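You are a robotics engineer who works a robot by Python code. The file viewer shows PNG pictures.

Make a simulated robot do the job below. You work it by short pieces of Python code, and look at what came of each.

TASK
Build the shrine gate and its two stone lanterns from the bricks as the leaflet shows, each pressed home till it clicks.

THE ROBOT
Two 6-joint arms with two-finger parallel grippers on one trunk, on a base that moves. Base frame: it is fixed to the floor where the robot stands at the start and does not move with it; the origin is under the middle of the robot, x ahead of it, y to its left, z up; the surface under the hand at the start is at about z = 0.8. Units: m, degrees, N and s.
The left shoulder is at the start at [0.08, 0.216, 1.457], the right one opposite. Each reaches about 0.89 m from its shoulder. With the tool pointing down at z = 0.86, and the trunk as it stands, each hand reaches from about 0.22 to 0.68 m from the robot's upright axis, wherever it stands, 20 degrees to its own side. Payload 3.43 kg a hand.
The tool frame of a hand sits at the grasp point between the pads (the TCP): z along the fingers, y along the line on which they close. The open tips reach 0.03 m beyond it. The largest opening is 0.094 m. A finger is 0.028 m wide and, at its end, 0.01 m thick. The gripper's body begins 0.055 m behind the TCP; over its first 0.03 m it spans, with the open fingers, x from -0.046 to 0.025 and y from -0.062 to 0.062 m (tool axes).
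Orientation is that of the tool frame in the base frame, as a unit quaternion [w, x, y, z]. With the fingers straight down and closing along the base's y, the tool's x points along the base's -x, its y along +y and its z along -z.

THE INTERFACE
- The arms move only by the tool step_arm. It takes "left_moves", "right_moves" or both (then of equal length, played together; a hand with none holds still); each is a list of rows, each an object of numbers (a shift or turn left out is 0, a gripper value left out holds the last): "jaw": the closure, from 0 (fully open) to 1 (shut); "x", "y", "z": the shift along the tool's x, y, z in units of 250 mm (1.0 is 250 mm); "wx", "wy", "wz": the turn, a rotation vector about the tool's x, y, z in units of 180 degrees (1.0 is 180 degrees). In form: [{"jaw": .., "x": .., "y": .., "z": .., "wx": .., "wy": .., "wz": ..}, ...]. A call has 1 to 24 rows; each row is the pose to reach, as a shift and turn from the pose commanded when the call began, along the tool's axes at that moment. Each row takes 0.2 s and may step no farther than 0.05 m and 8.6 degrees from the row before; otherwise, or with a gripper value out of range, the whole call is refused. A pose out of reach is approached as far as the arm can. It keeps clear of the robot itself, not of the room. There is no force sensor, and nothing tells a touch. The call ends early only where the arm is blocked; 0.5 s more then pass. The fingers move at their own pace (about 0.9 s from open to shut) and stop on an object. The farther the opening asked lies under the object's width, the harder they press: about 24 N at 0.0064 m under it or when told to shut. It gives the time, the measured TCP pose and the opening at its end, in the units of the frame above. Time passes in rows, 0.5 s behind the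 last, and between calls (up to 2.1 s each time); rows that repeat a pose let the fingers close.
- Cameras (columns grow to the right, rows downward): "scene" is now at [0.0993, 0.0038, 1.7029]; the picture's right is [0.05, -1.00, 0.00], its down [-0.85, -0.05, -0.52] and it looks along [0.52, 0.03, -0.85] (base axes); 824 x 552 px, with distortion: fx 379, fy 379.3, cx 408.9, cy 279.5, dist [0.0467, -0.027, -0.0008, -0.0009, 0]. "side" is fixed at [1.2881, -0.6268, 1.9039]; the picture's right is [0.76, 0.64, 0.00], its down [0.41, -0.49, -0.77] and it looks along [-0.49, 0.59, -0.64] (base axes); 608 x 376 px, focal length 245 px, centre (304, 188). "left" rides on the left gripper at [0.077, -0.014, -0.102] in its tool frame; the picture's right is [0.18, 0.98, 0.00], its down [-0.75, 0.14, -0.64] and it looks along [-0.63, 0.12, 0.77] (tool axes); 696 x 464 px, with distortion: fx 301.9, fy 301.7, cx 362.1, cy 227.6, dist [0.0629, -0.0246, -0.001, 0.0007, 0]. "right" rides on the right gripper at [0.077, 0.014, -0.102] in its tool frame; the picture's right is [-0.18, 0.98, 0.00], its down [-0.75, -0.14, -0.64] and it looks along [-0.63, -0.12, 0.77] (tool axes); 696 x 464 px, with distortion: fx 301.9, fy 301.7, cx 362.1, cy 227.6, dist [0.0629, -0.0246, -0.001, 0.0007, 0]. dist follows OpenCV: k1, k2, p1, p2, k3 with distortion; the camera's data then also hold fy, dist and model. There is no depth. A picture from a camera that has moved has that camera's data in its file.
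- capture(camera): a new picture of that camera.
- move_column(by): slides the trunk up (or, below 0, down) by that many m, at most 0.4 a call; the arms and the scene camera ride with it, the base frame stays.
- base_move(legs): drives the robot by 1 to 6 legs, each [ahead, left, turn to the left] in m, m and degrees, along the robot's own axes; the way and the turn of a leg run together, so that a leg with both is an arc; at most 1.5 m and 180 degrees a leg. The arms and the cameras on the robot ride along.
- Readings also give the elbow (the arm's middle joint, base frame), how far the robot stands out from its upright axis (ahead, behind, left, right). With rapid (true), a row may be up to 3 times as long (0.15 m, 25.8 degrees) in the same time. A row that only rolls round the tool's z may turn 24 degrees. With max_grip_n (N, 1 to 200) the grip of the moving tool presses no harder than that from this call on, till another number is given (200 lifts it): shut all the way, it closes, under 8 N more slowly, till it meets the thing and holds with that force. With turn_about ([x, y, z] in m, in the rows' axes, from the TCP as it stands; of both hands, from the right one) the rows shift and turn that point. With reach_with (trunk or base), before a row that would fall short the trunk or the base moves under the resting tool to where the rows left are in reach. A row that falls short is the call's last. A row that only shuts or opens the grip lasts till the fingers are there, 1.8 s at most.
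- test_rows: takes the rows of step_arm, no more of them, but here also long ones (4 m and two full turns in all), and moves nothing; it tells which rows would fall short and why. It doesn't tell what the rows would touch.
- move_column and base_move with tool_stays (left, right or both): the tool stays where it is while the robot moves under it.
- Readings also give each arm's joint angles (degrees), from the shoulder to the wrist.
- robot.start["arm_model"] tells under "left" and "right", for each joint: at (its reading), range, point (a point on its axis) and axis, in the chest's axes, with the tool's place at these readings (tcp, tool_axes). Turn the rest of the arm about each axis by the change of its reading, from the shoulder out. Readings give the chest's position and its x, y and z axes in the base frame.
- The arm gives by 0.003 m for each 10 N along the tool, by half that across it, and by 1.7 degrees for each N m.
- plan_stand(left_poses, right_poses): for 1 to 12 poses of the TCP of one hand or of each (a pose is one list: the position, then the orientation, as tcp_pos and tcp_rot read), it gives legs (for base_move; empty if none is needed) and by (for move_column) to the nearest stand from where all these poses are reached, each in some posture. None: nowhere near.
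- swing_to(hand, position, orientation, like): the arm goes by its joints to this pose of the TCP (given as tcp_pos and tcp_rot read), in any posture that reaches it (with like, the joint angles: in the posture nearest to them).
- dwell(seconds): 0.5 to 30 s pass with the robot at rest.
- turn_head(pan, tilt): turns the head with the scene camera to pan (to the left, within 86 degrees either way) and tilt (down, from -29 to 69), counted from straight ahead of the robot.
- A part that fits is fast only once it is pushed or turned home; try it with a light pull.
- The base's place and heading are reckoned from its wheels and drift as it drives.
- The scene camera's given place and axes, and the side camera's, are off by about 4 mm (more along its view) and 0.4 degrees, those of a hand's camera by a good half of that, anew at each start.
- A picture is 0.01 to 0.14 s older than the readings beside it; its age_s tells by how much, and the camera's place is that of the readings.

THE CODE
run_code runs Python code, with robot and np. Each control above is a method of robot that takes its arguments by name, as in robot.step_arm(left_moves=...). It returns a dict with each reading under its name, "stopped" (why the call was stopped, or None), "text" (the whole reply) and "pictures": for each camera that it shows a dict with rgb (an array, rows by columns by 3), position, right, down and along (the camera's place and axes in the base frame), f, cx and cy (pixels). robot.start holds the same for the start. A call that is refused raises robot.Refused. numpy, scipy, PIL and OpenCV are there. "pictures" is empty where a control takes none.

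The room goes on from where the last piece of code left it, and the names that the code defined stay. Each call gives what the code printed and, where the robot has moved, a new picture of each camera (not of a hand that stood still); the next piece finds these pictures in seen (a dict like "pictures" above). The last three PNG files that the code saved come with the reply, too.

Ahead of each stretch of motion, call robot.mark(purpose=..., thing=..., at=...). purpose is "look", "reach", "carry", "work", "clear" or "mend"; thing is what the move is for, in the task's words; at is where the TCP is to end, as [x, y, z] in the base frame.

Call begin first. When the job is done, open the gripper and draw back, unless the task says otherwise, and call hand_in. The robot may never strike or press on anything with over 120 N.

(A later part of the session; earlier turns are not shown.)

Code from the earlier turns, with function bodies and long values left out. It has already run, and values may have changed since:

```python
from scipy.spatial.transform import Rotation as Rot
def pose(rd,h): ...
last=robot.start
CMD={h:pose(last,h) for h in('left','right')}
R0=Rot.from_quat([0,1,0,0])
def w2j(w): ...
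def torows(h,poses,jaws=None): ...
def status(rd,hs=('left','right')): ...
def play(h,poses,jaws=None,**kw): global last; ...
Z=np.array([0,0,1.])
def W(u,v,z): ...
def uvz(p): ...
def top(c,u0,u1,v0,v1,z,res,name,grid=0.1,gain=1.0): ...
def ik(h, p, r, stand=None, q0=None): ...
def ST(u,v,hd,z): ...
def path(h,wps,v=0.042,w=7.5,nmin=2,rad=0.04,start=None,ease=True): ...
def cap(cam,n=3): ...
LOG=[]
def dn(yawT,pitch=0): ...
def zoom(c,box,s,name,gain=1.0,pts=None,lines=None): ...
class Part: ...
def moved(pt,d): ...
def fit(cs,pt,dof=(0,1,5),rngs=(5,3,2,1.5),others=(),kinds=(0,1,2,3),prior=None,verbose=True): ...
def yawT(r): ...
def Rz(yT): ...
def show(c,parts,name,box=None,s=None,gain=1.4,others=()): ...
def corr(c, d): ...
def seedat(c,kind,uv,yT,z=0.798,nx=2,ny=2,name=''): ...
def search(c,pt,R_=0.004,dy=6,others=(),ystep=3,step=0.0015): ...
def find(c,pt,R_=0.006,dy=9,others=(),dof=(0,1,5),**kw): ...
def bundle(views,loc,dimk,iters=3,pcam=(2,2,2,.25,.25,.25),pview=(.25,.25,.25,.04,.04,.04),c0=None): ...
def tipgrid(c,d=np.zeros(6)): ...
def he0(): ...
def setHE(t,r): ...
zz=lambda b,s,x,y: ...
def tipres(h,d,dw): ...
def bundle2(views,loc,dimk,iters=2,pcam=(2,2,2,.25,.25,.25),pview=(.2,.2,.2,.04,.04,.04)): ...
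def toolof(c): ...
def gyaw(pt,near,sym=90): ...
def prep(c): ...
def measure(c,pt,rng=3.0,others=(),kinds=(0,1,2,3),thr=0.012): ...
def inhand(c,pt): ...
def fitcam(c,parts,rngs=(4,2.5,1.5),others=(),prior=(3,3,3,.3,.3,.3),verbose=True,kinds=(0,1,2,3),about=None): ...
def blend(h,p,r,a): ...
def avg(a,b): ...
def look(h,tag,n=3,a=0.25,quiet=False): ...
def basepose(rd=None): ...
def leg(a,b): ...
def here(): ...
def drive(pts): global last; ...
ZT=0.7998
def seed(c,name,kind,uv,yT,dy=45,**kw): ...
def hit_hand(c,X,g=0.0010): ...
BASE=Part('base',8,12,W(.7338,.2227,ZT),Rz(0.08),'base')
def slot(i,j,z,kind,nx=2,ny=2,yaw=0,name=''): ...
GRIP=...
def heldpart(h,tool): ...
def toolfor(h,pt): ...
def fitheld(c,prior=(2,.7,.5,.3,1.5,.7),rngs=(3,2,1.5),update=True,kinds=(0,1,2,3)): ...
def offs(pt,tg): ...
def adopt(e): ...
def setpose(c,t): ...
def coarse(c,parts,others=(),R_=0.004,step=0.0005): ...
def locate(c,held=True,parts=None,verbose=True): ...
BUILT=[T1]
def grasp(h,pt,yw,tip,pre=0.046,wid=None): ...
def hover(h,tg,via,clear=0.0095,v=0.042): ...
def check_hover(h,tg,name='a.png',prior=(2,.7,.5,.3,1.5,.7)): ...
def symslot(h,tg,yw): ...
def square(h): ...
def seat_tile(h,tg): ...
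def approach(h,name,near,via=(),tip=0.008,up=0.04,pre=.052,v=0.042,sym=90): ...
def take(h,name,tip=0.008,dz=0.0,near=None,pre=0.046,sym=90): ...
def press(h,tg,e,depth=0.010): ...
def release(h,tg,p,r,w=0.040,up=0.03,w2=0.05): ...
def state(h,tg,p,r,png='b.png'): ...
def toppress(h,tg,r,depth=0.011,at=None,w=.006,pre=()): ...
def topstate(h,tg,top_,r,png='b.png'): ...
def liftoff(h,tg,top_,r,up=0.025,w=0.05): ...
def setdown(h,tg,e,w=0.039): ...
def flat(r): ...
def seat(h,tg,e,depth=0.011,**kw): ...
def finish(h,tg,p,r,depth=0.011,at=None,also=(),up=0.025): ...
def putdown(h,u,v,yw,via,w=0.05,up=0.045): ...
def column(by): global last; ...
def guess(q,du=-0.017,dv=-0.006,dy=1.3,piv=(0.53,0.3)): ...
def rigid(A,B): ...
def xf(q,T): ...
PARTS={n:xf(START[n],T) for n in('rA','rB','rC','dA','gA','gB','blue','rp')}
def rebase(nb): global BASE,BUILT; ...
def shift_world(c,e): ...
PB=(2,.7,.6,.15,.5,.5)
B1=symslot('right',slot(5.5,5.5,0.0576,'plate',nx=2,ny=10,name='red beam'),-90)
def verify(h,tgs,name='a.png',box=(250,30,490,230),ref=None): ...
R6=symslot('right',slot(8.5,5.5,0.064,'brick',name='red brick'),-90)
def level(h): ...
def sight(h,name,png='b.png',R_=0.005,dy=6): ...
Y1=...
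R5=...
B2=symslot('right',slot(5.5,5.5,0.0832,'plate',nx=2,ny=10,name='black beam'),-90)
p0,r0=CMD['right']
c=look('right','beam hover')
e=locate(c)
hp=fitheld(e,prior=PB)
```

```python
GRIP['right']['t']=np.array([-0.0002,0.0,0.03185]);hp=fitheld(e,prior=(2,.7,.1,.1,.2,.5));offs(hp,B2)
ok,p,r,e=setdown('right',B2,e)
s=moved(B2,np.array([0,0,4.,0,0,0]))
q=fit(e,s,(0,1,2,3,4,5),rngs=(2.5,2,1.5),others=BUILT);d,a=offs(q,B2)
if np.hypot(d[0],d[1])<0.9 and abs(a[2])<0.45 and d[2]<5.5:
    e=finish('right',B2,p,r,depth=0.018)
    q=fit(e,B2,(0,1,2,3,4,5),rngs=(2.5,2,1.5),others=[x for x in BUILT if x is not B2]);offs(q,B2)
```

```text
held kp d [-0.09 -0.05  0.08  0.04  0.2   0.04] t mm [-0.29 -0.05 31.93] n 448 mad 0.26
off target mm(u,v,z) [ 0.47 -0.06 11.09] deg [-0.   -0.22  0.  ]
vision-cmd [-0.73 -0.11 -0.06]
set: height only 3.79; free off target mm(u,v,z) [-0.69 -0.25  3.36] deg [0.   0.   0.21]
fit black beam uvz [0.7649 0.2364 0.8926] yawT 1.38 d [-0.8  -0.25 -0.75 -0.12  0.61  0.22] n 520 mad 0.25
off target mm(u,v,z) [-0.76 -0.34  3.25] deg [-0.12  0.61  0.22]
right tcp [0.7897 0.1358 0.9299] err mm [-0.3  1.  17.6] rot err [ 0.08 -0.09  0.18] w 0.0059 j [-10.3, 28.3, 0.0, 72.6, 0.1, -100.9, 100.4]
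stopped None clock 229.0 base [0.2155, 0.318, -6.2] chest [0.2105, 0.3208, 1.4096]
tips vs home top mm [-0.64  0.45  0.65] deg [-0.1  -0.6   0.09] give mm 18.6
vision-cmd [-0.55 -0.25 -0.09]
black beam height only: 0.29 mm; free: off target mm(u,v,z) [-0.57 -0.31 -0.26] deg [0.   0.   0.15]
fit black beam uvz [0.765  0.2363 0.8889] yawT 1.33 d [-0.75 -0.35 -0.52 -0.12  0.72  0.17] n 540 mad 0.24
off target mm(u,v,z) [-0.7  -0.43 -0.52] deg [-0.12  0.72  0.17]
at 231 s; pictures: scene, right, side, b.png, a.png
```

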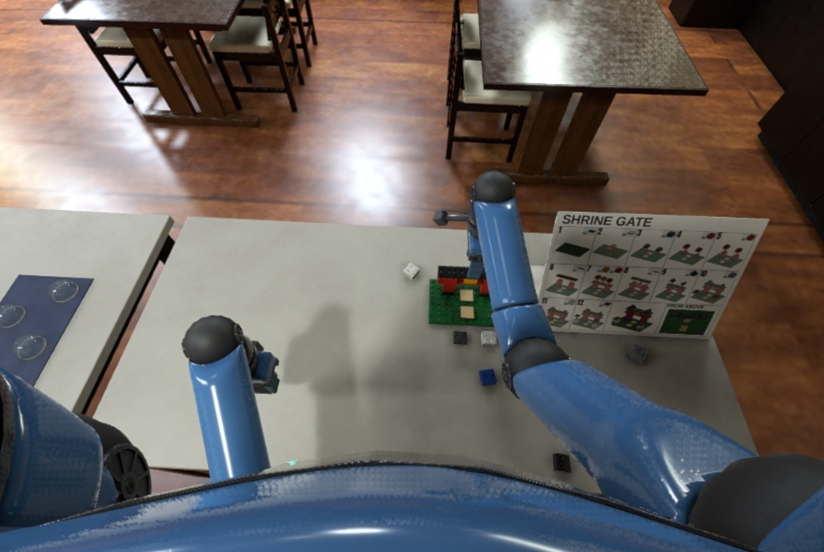

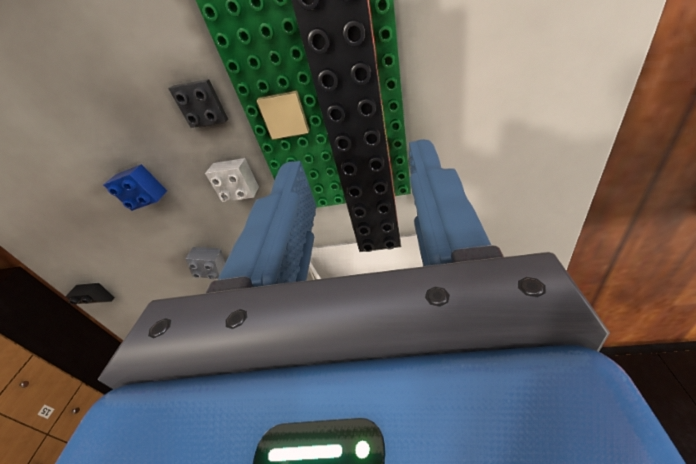

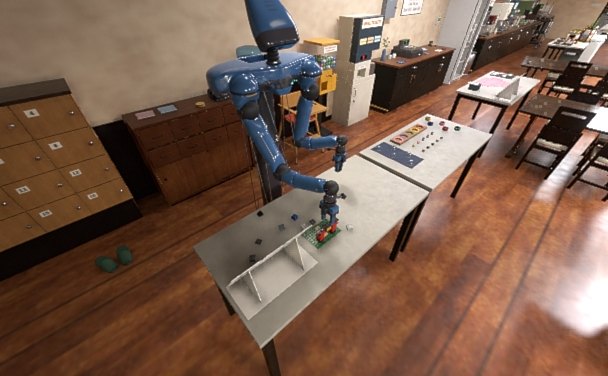

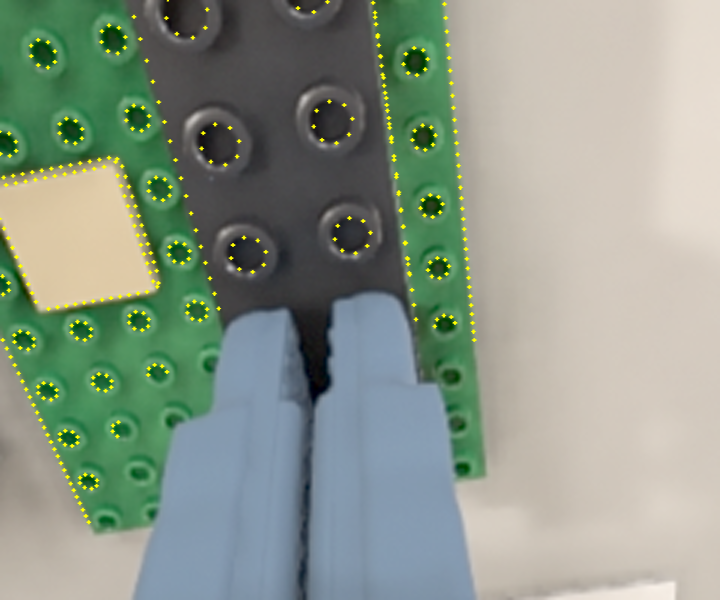

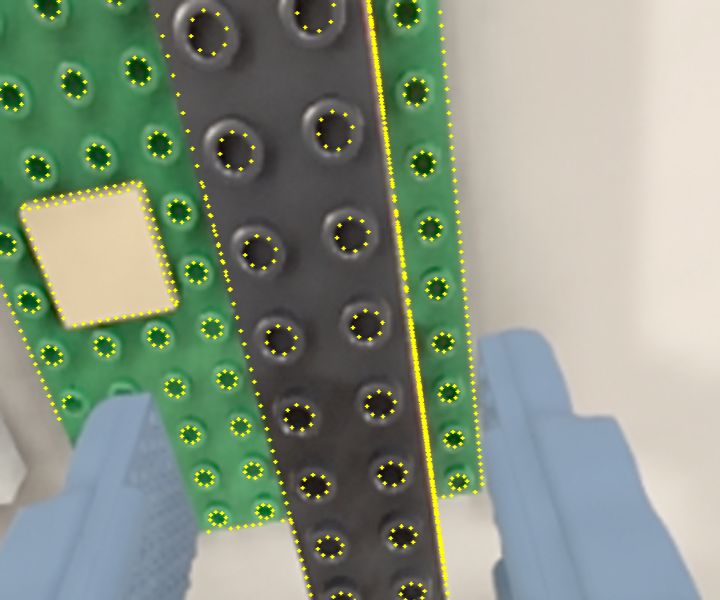

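```python
sA=Part('slope',2,2,W(.374,.053,ZT),Rz(0),'sA');sA=find(e,sA,0.012,180)
st=ST(0.172,0.222,-2,1.41)
for h,u,v,z,yw in[('right',.374,.053,.833,-90),('right',.374,.053,.90,-90),('right',.765,.285,.925,-89),('right',.765,.285,.975,-89),('left',.767,.189,.925,-89),('left',.767,.189,.975,-89),('left',.812,.385,.838,-32),('left',.555,.083,.838,-15),('left',.684,.315,.84,1),('right',.687,.155,.84,1),('right',.626,-.157,.838,-35)]:
    q,er,pts=ik(h,W(u,v,z),dn(yw),st);print(h,u,v,z,q,er,'elbow',uvz(pts[3]).round(2))
S8=cap('scene');top(S8,0.33,.47,-0.02,0.14,0.81,4000,'a.png',0.02,2.0);
```

```text
fit sA uvz [0.3815 0.0475 0.7998] yawT -2.92 d [-0.46 -0.81  0.08] n 138 mad 0.15
right 0.374 0.053 0.833 [-22.8 -34.8   0.  121.8   0.  -87.  110.8] 0.0 elbow [ 0.08 -0.06  1.09]
right 0.374 0.053 0.9 [-22.8 -35.5   0.  134.2   0.  -98.7 110.8] 0.0 elbow [ 0.08 -0.06  1.09]
right 0.765 0.285 0.925 [-30.4  43.2   0.   46.    0.  -89.2 117.4] 0.0 elbow [0.49 0.13 1.17]
right 0.765 0.285 0.975 [-30.4  42.6   0.   56.1   0.  -98.7 117.4] 0.0 elbow [0.48 0.13 1.17]
left 0.767 0.189 0.925 [-23.8  36.3   0.   58.4   0.  -94.8 -63.2] 0.0 elbow [0.48 0.33 1.14]
left 0.767 0.189 0.975 [ -23.8   36.8    0.    66.6    0.  -103.4  -63.2] 0.0 elbow [0.48 0.33 1.14]
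left 0.812 0.385 0.838 [ -3.1  38.2   0.   39.1   0.  -77.4 -26.9] 0.0 elbow [0.51 0.41 1.15]
left 0.555 0.083 0.838 [-47.9  17.    0.   74.    0.  -91.   34.9] 0.0 elbow [0.35 0.33 1.07]
left 0.684 0.315 0.84 [-13.7  13.8   0.   78.9   0.  -92.7  16.7] 0.0 elbow [0.38 0.4  1.07]
right 0.687 0.155 0.84 [-20.9  18.5   0.   72.2   0.  -90.7  17.9] 0.0 elbow [0.39 0.05 1.08]
right 0.626 -0.157 0.838 [ 20.8   9.3   0.   84.6  -0.  -93.9  12.2] 0.0 elbow [ 0.33 -0.03  1.06]
at 231 s; pictures: a.png
```

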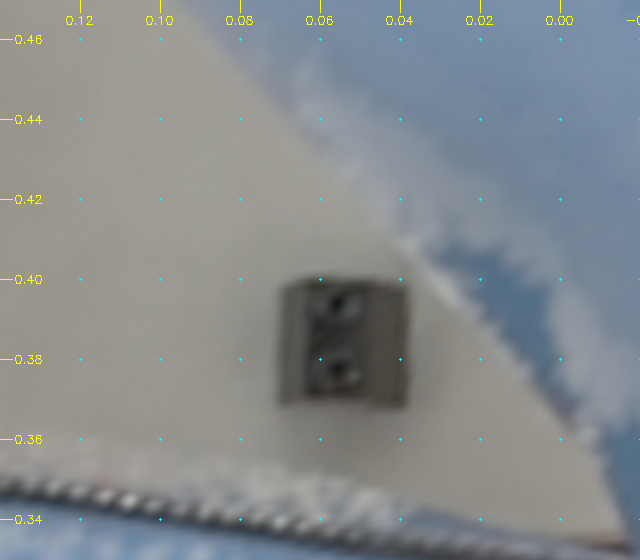

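```python
PARTS['sA']=sA
NEW=(0.172,0.222,-2.0);pb,rb=basepose()
rel=Rz(NEW[2]).inv().apply(sA.pos-W(NEW[0],NEW[1],0));rel[2]=0.88
tr=(pb+rb.apply(rel),rb*Rz(NEW[2]).inv()*dn(-93))
b=path('right',[(W(.68,.23,.955),dn(-90)),tr],rad=.06)
t=robot.test_rows(right_moves=torows('right',b))['text'];print(t)
if t.startswith('every'):
    robot.mark(purpose='reach',thing='black slope',at=(sA.pos+Z*.033).tolist())
    rd=play('right',b,[w2j(.052)]*len(b));status(rd,['right'])
    rd=drive([NEW]);status(rd)
    cl=look('left','stand2',a=0.6);cr=look('right','stand2',a=0.6)
    q=sight('right','sA',R_=0.008,dy=9)
    S9=cap('scene');top(S9,0.3,.9,-0.3,0.55,0.81,1300,'a.png');
```

```text
every row is in reach
right tcp [0.4113 0.131  0.8821] err mm [-0.5  2.3  2.1] rot err [ 0.01  0.16 -0.18] w 0.0523 j [-19.9, -34.7, 0.0, 130.4, 0.0, -95.9, 111.3]
stopped None clock 233.2 base [0.2156, 0.318, -6.2] chest [0.216, 0.3198, 1.4095]
legs [[0.0, -0.121, -3.3]]
now [ 0.173  0.227 -2.2  ] stopped None stands out [0.344, 0.403, 0.357, 0.362]
left tcp [0.5389 0.4461 0.9299] err mm [-3.1 -1.9 -0.1] rot err [ 0.   -0.04  0.18] w 0.0306 j [21.2, -18.4, 0.0, 129.5, 0.2, -111.2, -21.1]
right tcp [0.3851 0.0006 0.8801] err mm [-0.2 -0.4  0.1] rot err [ 0.1   0.23 -0.17] w 0.0523 j [-19.8, -34.6, 0.0, 130.4, 0.1, -96.0, 111.2]
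stopped None clock 235.0 base [0.201, 0.202, -9.7] chest [0.199, 0.1995, 1.41]
left stand2 meas-cmd mm [-2.82 -2.25  0.08] deg [ 0.04 -0.04  0.18] | rd-cam [-0.5  0.6 -0.4] w 0.0306
right stand2 meas-cmd mm [-0.31 -1.04  0.55] deg [ 0.1   0.24 -0.12] | rd-cam [ 0.3  1.2 -0.9] w 0.0523
right sA hover meas-cmd mm [-0.12 -0.42  0.22] deg [ 0.04  0.09 -0.05] | rd-cam [ 0.3  1.2 -0.9] w 0.0523
fit sA uvz [0.3789 0.0471 0.7998] yawT -1.93 d [-0.26 -0.07  0.99] n 159 mad 0.21
fit sA uvz [0.3789 0.0472 0.8001] yawT -1.93 d [0.05 0.09 0.27 0.  ] n 158 mad 0.20
fit sA uvz [0.3789 0.0471 0.7999] yawT -1.93 d [0.01 0.02 0.  ] n 159 mad 0.21
at 235 s; pictures: scene, right, left, side, b.png, a.png
```

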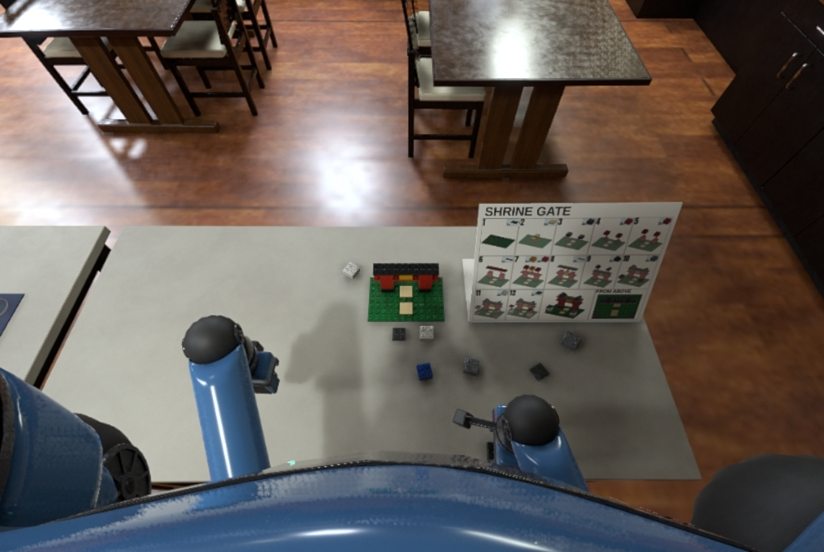

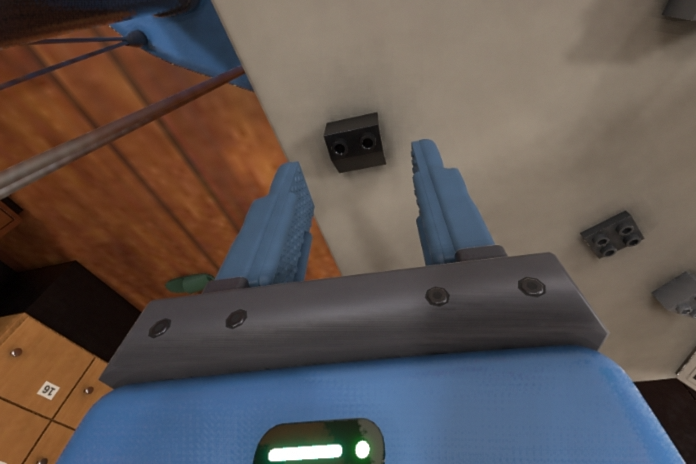

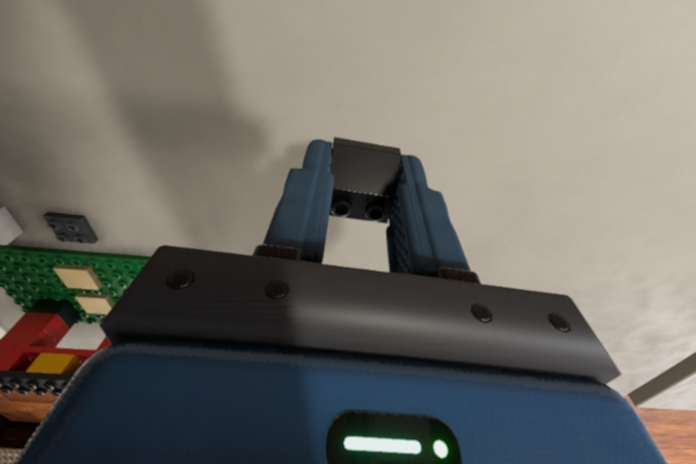

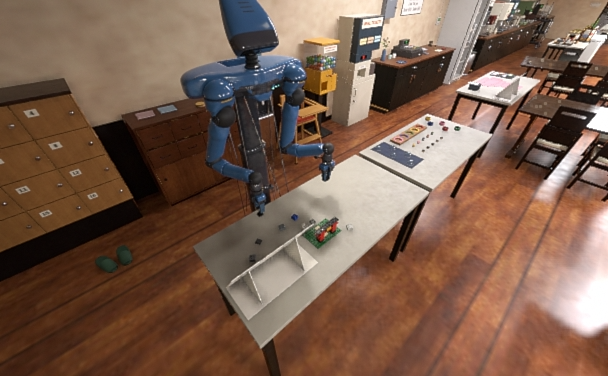

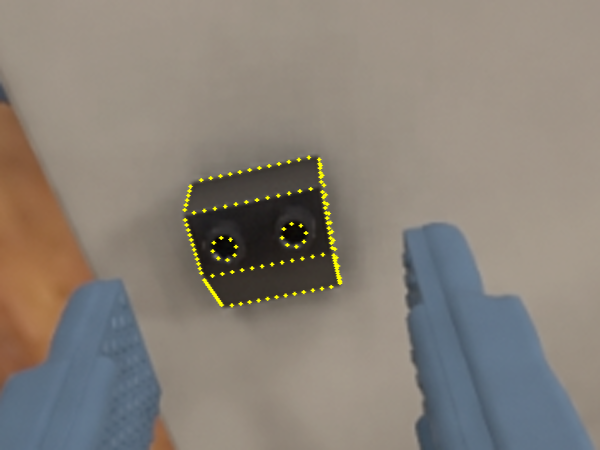

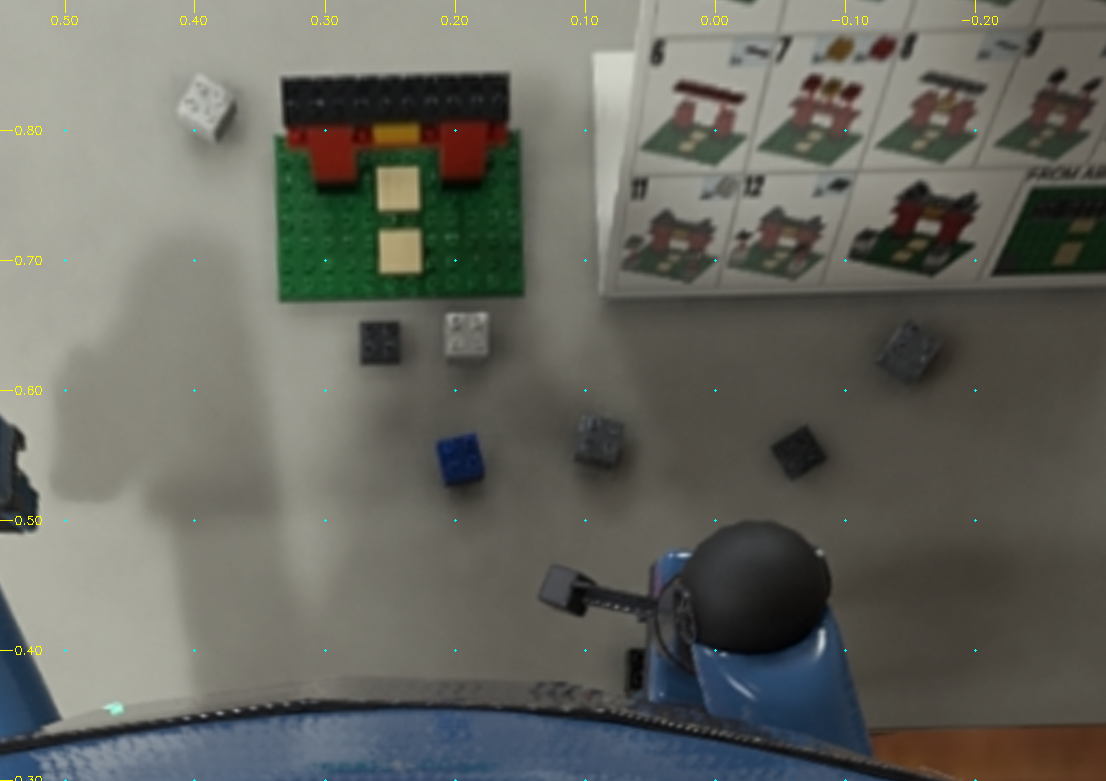

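```python
robot.mark(purpose='reach',thing='black slope',at=(PARTS['sA'].pos+Z*.033).tolist())
take('right','sA',tip=0.003)
level('left');fitheld(cl,prior=(2,.7,.4,.1,.1,.4))
S2_=symslot('left',slot(8.5,5.5,0.0896,'slope',yaw=180,name='black slope'),-90)
p,r=toolfor('left',S2_)
via=[(W(.66,.30,.96),dn(-60))]
t=robot.test_rows(left_moves=torows('left',path('left',via+[(p+Z*.036,r),(p+Z*.011,r)])))['text'];print(t)
if t.startswith('every'):
    hover('left',S2_,via,clear=0.011)
    c=look('left','slope hover');e=locate(c);hp=fitheld(e,prior=(2,.7,.4,.1,.1,.4));offs(hp,S2_);show(e,[BASE]+BUILT+[hp],'a.png',box=(200,0,520,260),s=3.3,gain=1.8)
```

```text
grip width 0.0309 stopped None
held sA d [-0.99 -0.02 -0.   -0.   -0.08  0.06] t mm [-0.99  0.08 33.  ] n 84 mad 0.32
held sB d [-0.04  0.18 -0.06  0.    0.   -0.07] t mm [-0.28 -0.09 33.14] n 86 mad 0.22
every row is in reach
left tcp [0.6452 0.2831 0.9494] err mm [-139.7  195.7    9.5] rot err [-0.26 -0.23 46.8 ] w 0.0306 j [-10.2, 1.9, 0.0, 113.8, 0.0, -115.3, -30.0]
stopped None clock 239.0 base [0.2009, 0.2023, -9.7] chest [0.1989, 0.202, 1.4097]
left slope hover meas-cmd mm [-138.82  195.58    9.56] deg [-0.32 -0.24 46.82] | rd-cam [-1.7  0.3 -0.2] w 0.0306
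cam corr [-0.8   0.95  0.98  0.14 -0.04  0.03] n 84 mad 0.22
vision-cmd mm(u,v,z) [-0.94  4.87 -2.02] deg [ 0.14 -0.04  0.03]
held sB d [-0.05  0.04  0.21  0.   -0.01 -0.02] t mm [-0.33 -0.05 33.35] n 87 mad 0.18
off target mm(u,v,z) [-40.58  49.65  11.16] deg [ 0.05 -0.11 11.76]
at 239 s; pictures: scene, right, left, side, a.png
```

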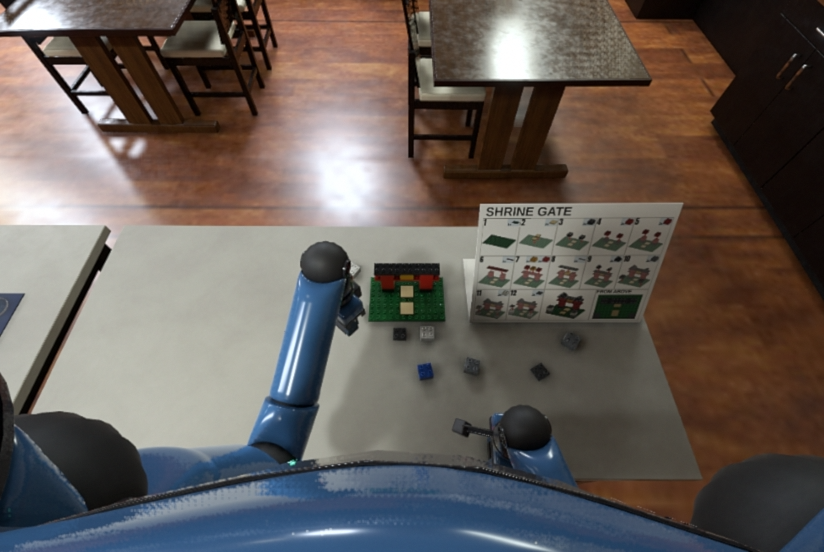

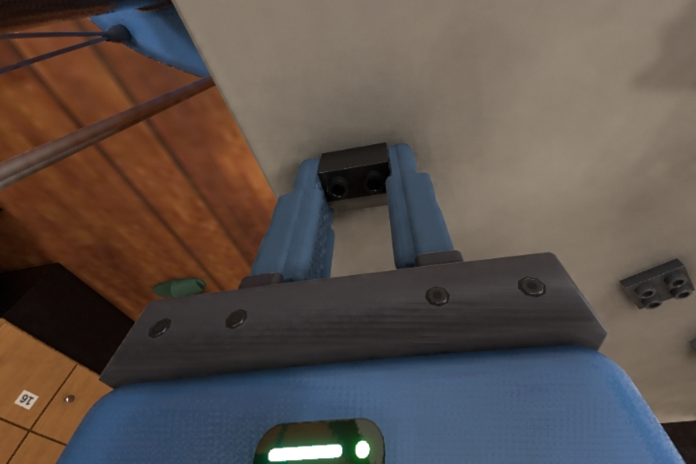

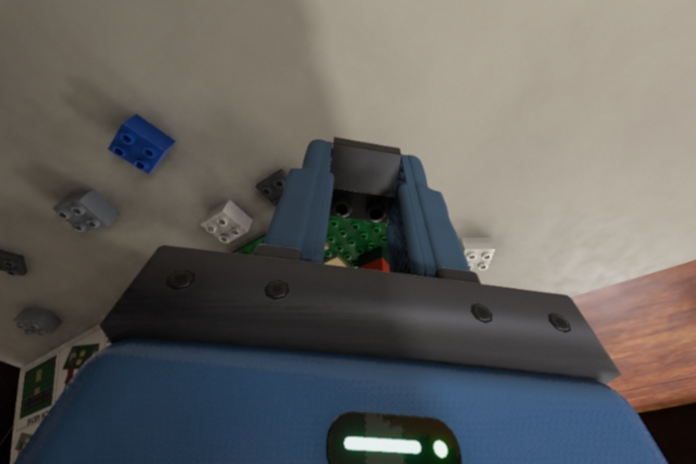

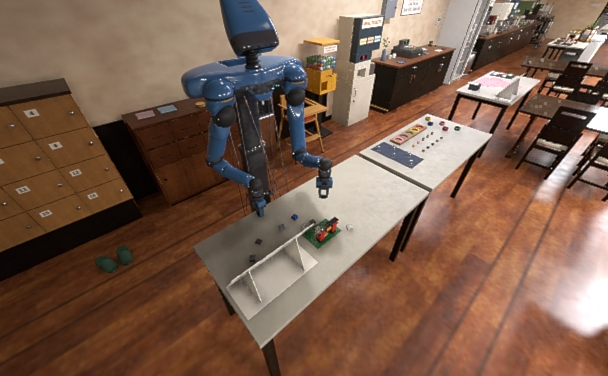

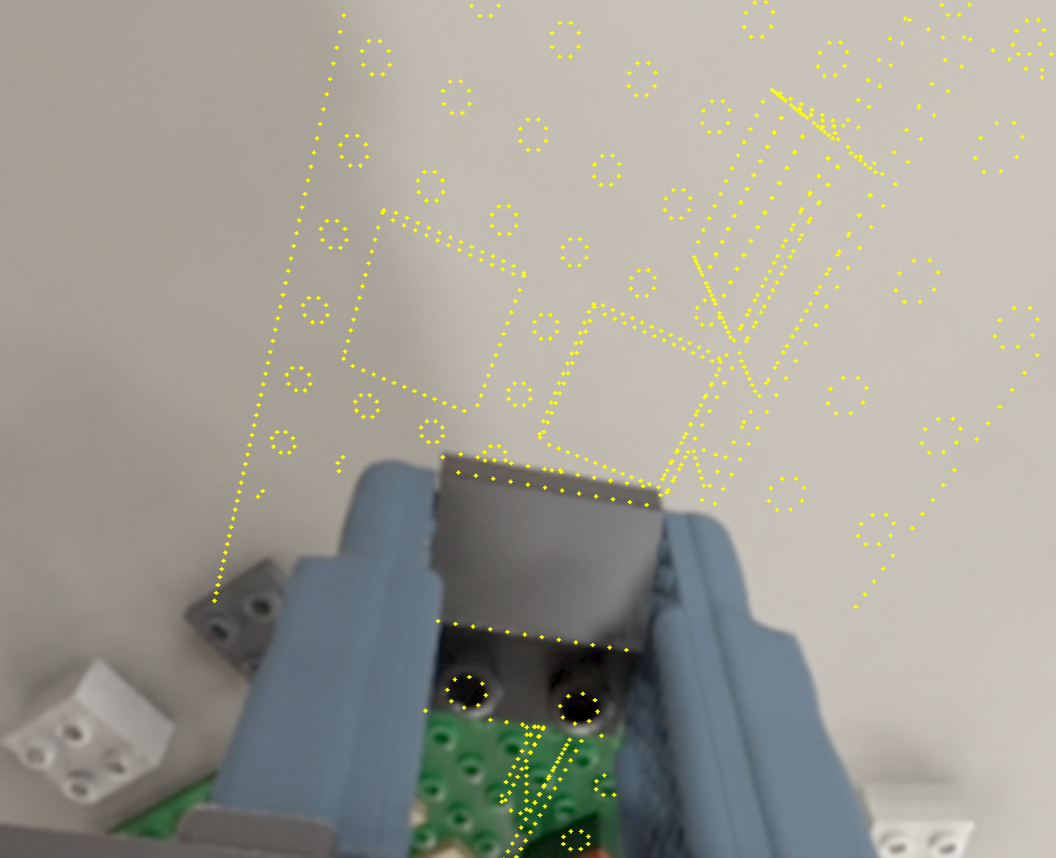

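```python
print(last['text'][:400])
c=LOG[-1];CMD['left']=avg(c['camtool'],c['tcp'])
def wrist(h,ps): return min(ik(h,p,r)[0][5] for p,r in ps[::2])
_play=play
def play(h,poses,jaws=None,**kw):
    rd=_play(h,poses,jaws,**kw);p,r=pose(rd,h);d=p-CMD[h][0]
    if np.linalg.norm(d[:2])>0.008 or abs(d[2])>0.025:
        CMD[h]=(p,r);raise RuntimeError('fell short: '+rd['text'][:300])
    return rd
via=[(W(.68,.27,.948),dn(-68))]
p,r=toolfor('left',S2_);ps_=path('left',via+[(p+Z*.030,r),(p+Z*.013,r)],rad=.03);print(wrist('left',ps_),[round(x[0][2],3) for x in ps_])
robot.mark(purpose='carry',thing='black slope',at=p.tolist())
rd=play('left',ps_,[1]*len(ps_));status(rd,['left'])
c=look('left','slope hover',a=0.5);e=locate(c);hp=fitheld(e,prior=(2,.7,.4,.1,.1,.4));offs(hp,S2_);show(e,[BASE]+BUILT+[hp],'a.png',box=(200,0,520,260),s=3.3,gain=1.8);
```

```text
clock: 239.0
left_tcp_pos: [0.6452, 0.2831, 0.9494]
left_tcp_rot: [0.003, 0.419, 0.908, 0.0]
left_grip_width: 0.0306
left_joint angles: [-10.2, 1.9, 0.0, 113.8, 0.0, -115.3, -30.0]
left_elbow: [0.361, 0.3847, 1.0517]
left hand out of reach, approached as far as the arm can: row 7 (row 7: joint 5 at its end (1 is at the shoulder); short by 0.036 m and 7.0 degrees)
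right_tcp_pos: [0.3796, -0.0012, 0
-115.0 [np.float64(0.949), np.float64(0.949), np.float64(0.948), np.float64(0.949), np.float64(0.952), np.float64(0.956), np.float64(0.957), np.float64(0.942)]
left tcp [0.7857 0.0885 0.9395] err mm [ 0.9  1.1 -2.7] rot err [-0.4   0.11  0.21] w 0.0306 j [-24.0, 36.5, 0.0, 60.9, 0.3, -97.4, -62.8]
stopped None clock 241.0 base [0.2009, 0.2023, -9.7] chest [0.1994, 0.2017, 1.4097]
left slope hover meas-cmd mm [ 1.1   1.08 -2.31] deg [-0.39  0.13  0.2 ] | rd-cam [-0.4  0.  -0.7] w 0.0306
cam corr [-0.06  0.22  0.15 -0.14 -0.01 -0.15] n 862 mad 0.15
vision-cmd mm(u,v,z) [ 0.17 -1.78  0.15] deg [-0.14 -0.01 -0.15]
held sB d [-0.21  0.09  0.23  0.   -0.01 -0.12] t mm [-0.54  0.03 33.58] n 75 mad 0.22
off target mm(u,v,z) [ 0.69 -1.59 11.77] deg [-0.34  0.06  0.07]
at 241 s; pictures: scene, left, side, a.png
```

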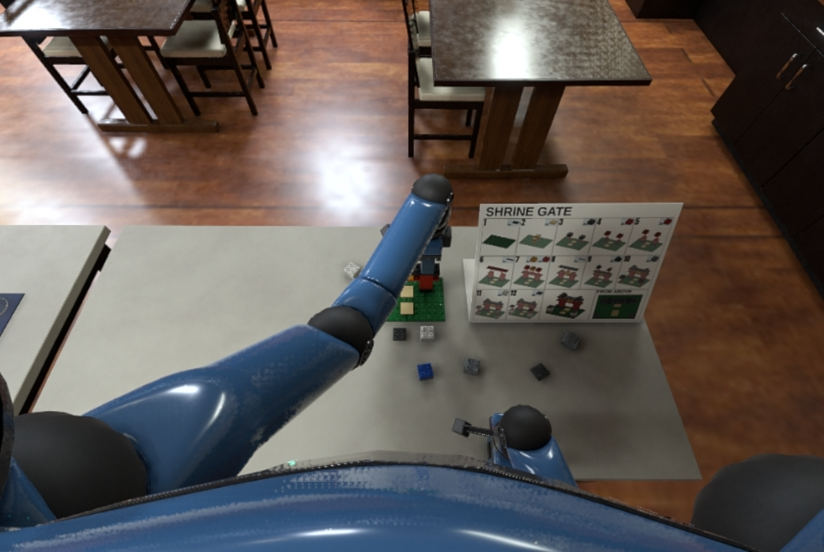

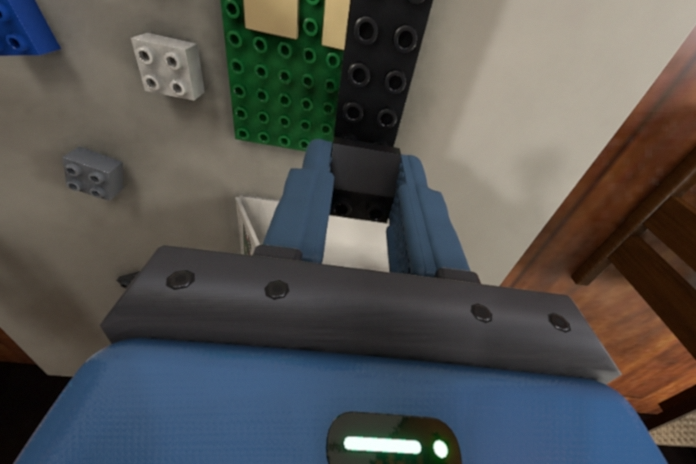

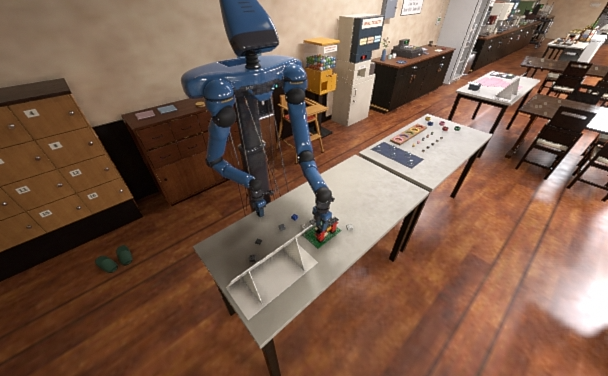

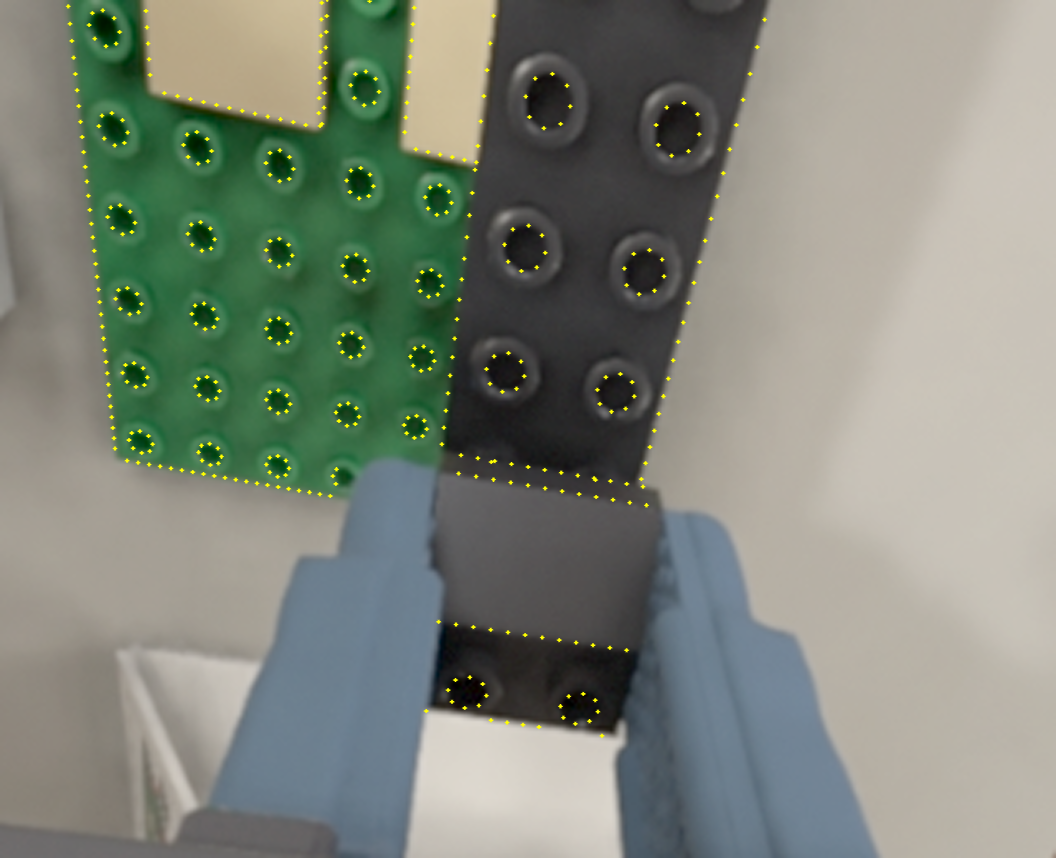

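```python
GRIP['left']['t']=np.array([-0.0003,-0.00005,0.0332]);offs(heldpart('left',e['tool']),S2_)
ok,p,r,e=setdown('left',S2_,e)
s=moved(S2_,np.array([0,0,3.,0,0,0]))
q=fit(e,s,(0,1,2,5),rngs=(2.5,2,1.5),others=BUILT,prior=(2,2,1,2));d,a=offs(q,S2_)
if np.hypot(d[0],d[1])<1.0 and abs(a[2])<2 and d[2]<4.6:
    e=finish('left',S2_,p,r,at=S2_.w([0,0.002,0]),also=[B2])
    q=fit(e,S2_,(0,1,2,3,4,5),rngs=(2.5,2,1.5),others=[x for x in BUILT if x is not S2_]);offs(q,S2_)
```

```text
off target mm(u,v,z) [ 0.61 -1.35 12.15] deg [-0.34  0.06  0.07]
vision-cmd [-0.32  0.31 -0.8 ]
set: height only 3.17; free off target mm(u,v,z) [0.24 0.4  3.7 ] deg [ 0.    0.   -0.05]
fit black slope uvz [0.7669 0.1892 0.8996] yawT -178.89 d [ 0.29  0.44  0.8  -0.05] n 140 mad 0.25
off target mm(u,v,z) [0.24 0.47 3.8 ] deg [ 0.    0.   -0.05]
left tcp [0.7847 0.0899 0.9531] err mm [ 0.2  4.8 14.6] rot err [-0.27 -0.55  0.18] w 0.0058 j [-24.1, 36.9, 0.0, 62.1, 0.1, -98.7, -62.8]
stopped None clock 244.8 base [0.2009, 0.2024, -9.7] chest [0.195, 0.2016, 1.4106]
tips vs home top mm [-0.45  1.15  4.73] deg [-0.47 -0.63 -0.06] give mm 15.7
vision-cmd [-1.06  1.03  0.65]
black slope height only: 2.74 mm; free: off target mm(u,v,z) [0.18 0.71 4.22] deg [ 0.    0.   -0.34]
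black beam height only: 0.57 mm; free: off target mm(u,v,z) [0.   0.33 1.31] deg [0. 0. 0.]
fit black slope uvz [0.7667 0.1891 0.9002] yawT -179.40 d [ 0.12  0.29  4.42 -1.98  0.63 -0.56] n 161 mad 0.22
off target mm(u,v,z) [0.09 0.3  4.42] deg [-1.98  0.63 -0.56]
at 246 s; pictures: scene, left, side, b.png, a.png
```

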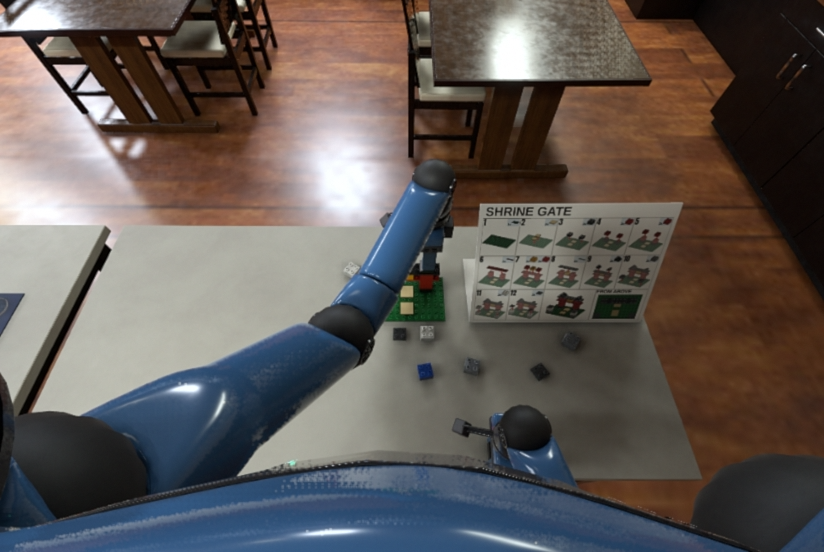

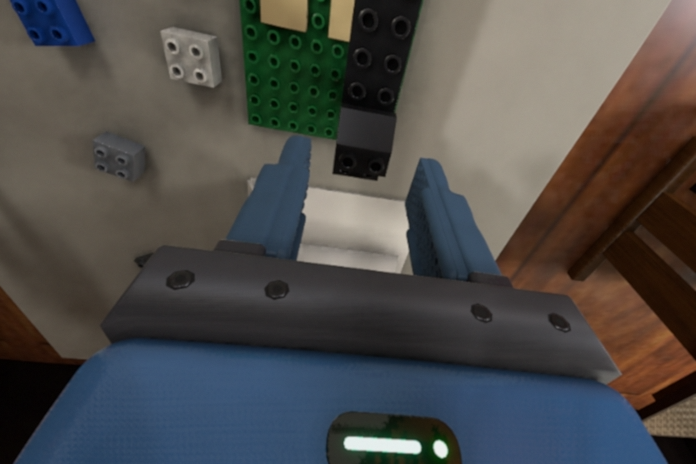

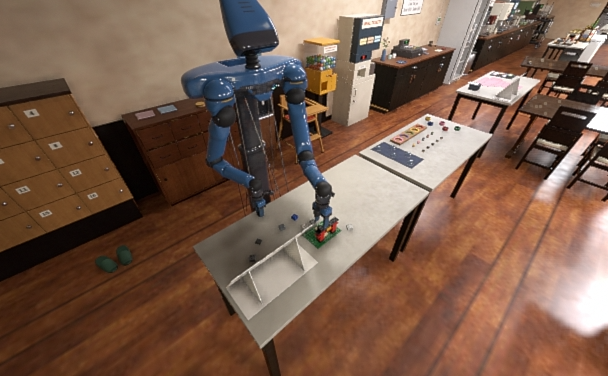

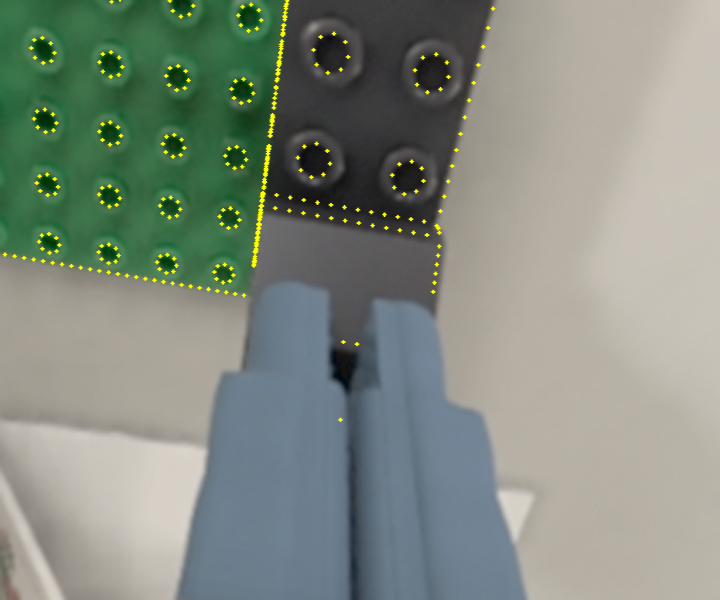

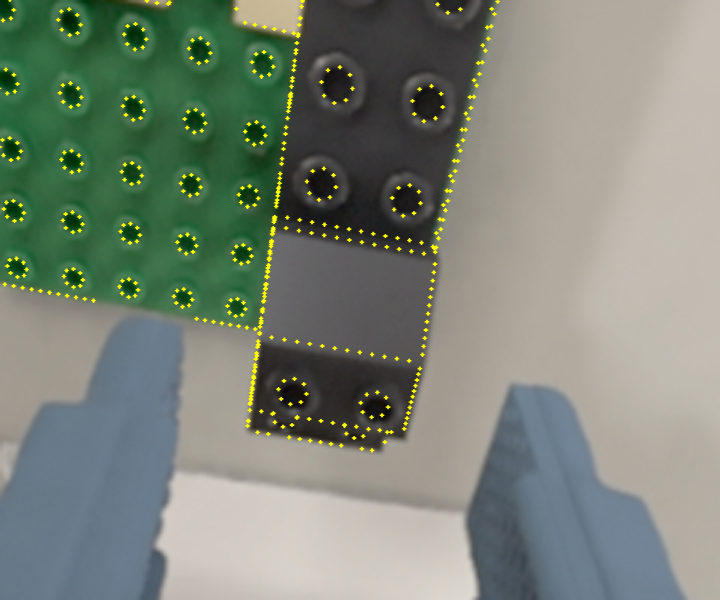

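```python
BUILT.remove(S2_)
c=look('left','slope check',n=10,a=0,quiet=True);c=setpose(c,CMD['left']);s=moved(S2_,np.array([0,0,4.,0,0,0]));s.loose=1
e=fitcam(c,[BASE]+BUILT,rngs=(2.5,2,1.5),others=[s])
b_=fit(e,B2,(0,1,5),rngs=(2,1.5),others=[s]);offs(b_,B2)
for z in(3,3.6,4.2,4.8):
    q=fit(e,moved(S2_,np.array([0,0,z,0,0,0])),(0,1,5),rngs=(2.5,2,1.5),others=BUILT);offs(q,S2_)
q=fit(e,s,(0,1,2,3,4,5),rngs=(2.5,2,1.5),others=BUILT);offs(q,S2_)
show(e,[BASE]+BUILT+[q],'a.png',box=(315,70,425,195),s=8,gain=2.5)
zoom(e,(315,70,425,195),8,'b.png',2.5);
S10=cap('scene',8);zoom(S10,(390,240,460,300),12,'c.png',1.8);
```

```text
cam corr [-0.01  0.02  0.04 -0.   -0.01 -0.  ] n 956 mad 0.16
fit black beam uvz [0.7657 0.2367 0.8894] yawT 1.16 d [ 0.05 -0.04  0.  ] n 203 mad 0.36
off target mm(u,v,z) [ 0.05 -0.04  0.  ] deg [0. 0. 0.]
fit black slope uvz [0.7669 0.1889 0.8988] yawT -179.12 d [ 0.22  0.11 -0.28] n 159 mad 0.32
off target mm(u,v,z) [0.2  0.14 3.  ] deg [ 0.    0.   -0.28]
fit black slope uvz [0.7669 0.1892 0.8994] yawT -179.15 d [ 0.25  0.37 -0.31] n 158 mad 0.30
off target mm(u,v,z) [0.21 0.4  3.6 ] deg [ 0.    0.   -0.31]
fit black slope uvz [0.7668 0.1894 0.9   ] yawT -179.18 d [ 0.26  0.66 -0.34] n 157 mad 0.24
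off target mm(u,v,z) [0.18 0.68 4.2 ] deg [ 0.    0.   -0.34]
fit black slope uvz [0.7668 0.1897 0.9006] yawT -179.19 d [ 0.24  0.94 -0.35] n 156 mad 0.19
off target mm(u,v,z) [0.13 0.96 4.8 ] deg [ 0.    0.   -0.35]
fit black slope uvz [0.7667 0.189  0.9003] yawT -179.44 d [ 0.12  0.27  0.54 -2.89  0.63 -0.6 ] n 163 mad 0.19
off target mm(u,v,z) [0.09 0.28 4.54] deg [-2.89  0.63 -0.6 ]
at 246 s; pictures: a.png, b.png, c.png
```

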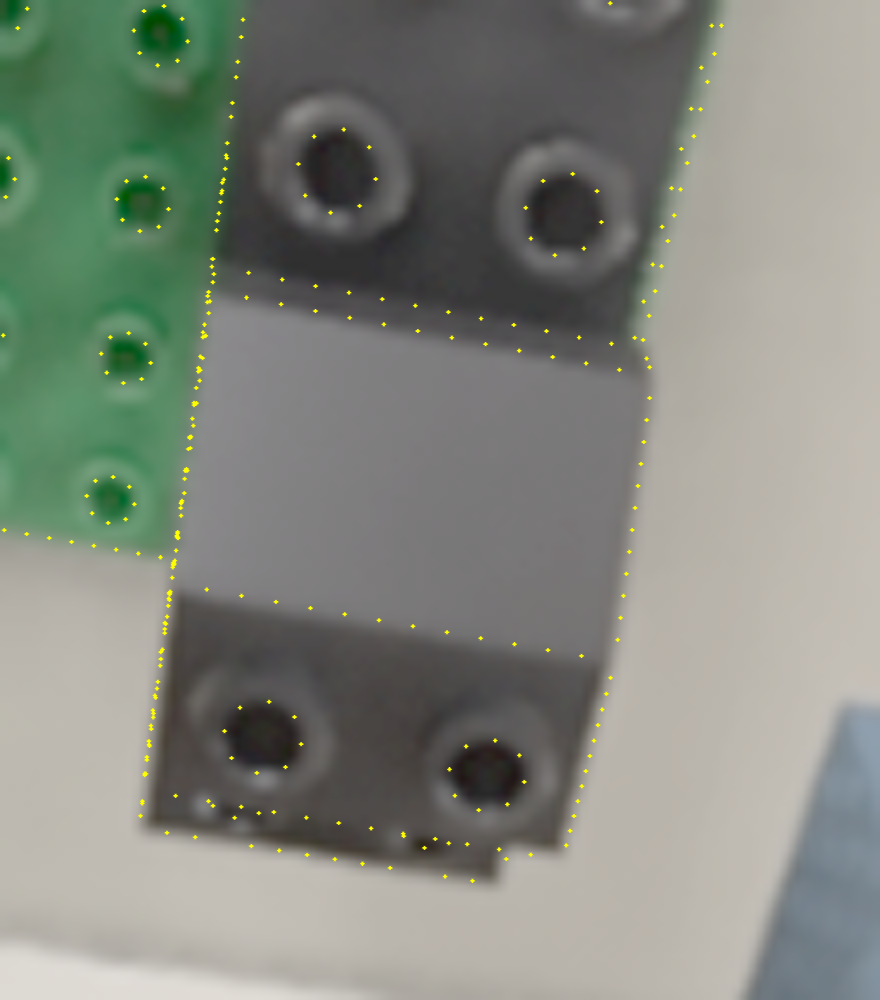

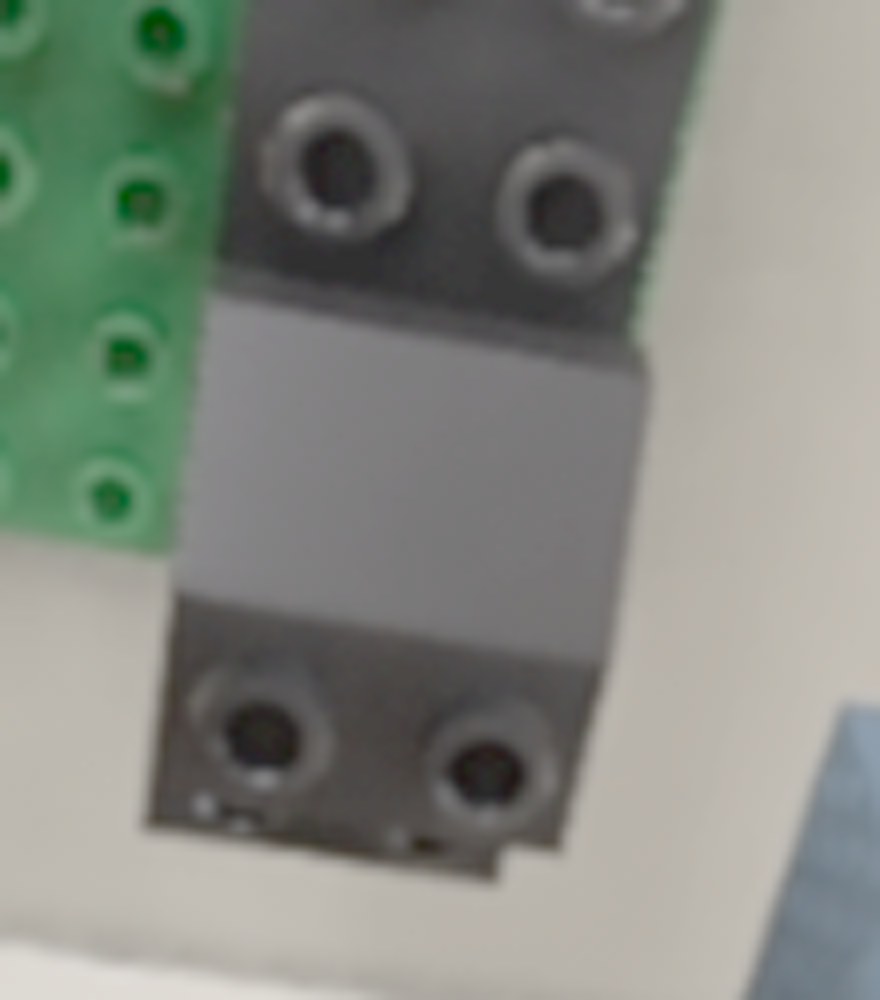

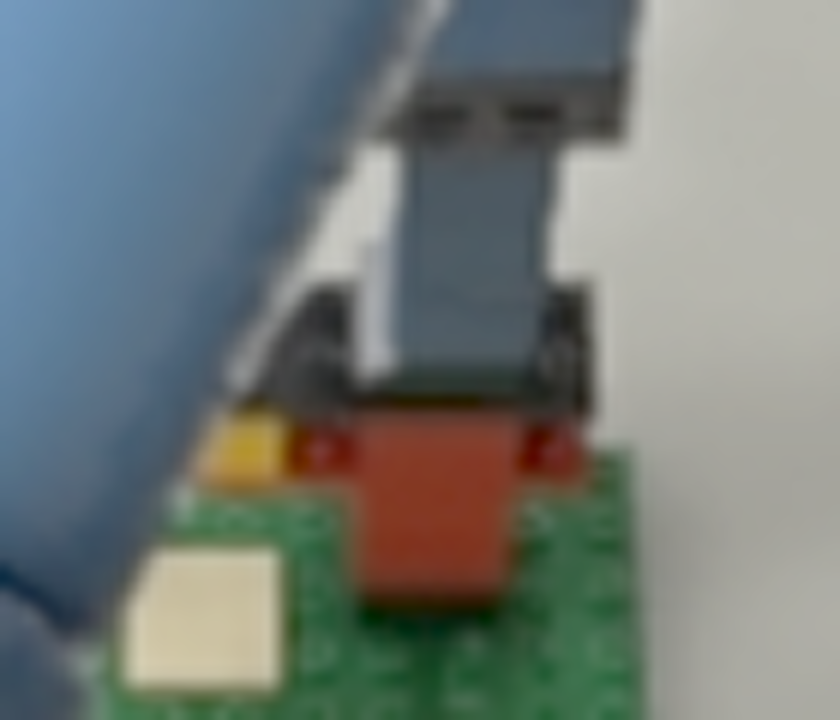

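```python
adopt(e);r=dn(-90+yawT(BASE.rot))
cur=moved(S2_,np.array([0,0,4.3,0,0,0]));cur=fit(e,cur,(0,1,5),rngs=(2,1.5),others=BUILT)
pg=cur.pos+Z*.033
robot.mark(purpose='mend',thing='black slope',at=pg.tolist())
rd=play('left',[(pg+Z*.022,r),(pg+Z*.006,r),(pg,r),(pg,r)],[w2j(.044)]*3+[1]);status(rd,['left'])
GRIP['left']['t']=np.array([0,-.00005,.033]);GRIP['left']['r']=R0.inv()*Rot.from_euler('z',-90,degrees=True)
print((heldpart('left',(pg,r)).rot*S2_.rot.inv()).magnitude())
c=look('left','regrip',n=6,a=0,quiet=True);e=locate(c);hp=fitheld(e,prior=(2,.3,.3,.1,.1,.3));offs(hp,S2_);adopt(e)
p,r=toolfor('left',S2_)
rd=play('left',[(p+Z*.0056,r)]*2,[1]*2)
c=look('left','shifted',n=6,a=0,quiet=True);e=locate(c);hp=heldpart('left',e['tool']);offs(hp,S2_)
show(e,[BASE]+BUILT+[hp],'a.png',box=(300,70,440,230),s=5,gain=2.3);
```

```text
fit black slope uvz [0.7668 0.1895 0.9001] yawT -179.17 d [ 0.25  0.69 -0.33] n 153 mad 0.22
left tcp [0.7857 0.0898 0.932 ] err mm [ 0.7  2.  -1.1] rot err [0.17 0.15 0.01] w 0.0311 j [-24.0, 36.8, 0.0, 59.0, 0.0, -96.0, -62.9]
stopped None clock 247.7 base [0.201, 0.2023, -9.7] chest [0.1993, 0.2016, 1.4093]
7.494005416219807e-16
cam corr [ 0.31  0.19 -0.14 -0.03  0.06 -0.13] n 840 mad 0.16
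vision-cmd mm(u,v,z) [ 0.84 -0.2  -0.14] deg [-0.03  0.06 -0.13]
held sB d [ 0.44  0.11  0.03  0.   -0.01  0.02] t mm [ 0.44  0.06 33.03] n 83 mad 0.22
off target mm(u,v,z) [1.04 0.91 4.13] deg [-0.04  0.06 -0.14]
cam corr [ 0.13 -0.15 -0.24 -0.04  0.07 -0.17] n 866 mad 0.16
vision-cmd mm(u,v,z) [ 0.02  0.86 -0.24] deg [-0.04  0.07 -0.17]
off target mm(u,v,z) [-0.    0.83  5.35] deg [-0.04  0.07 -0.17]
at 248 s; pictures: scene, left, side, a.png
```

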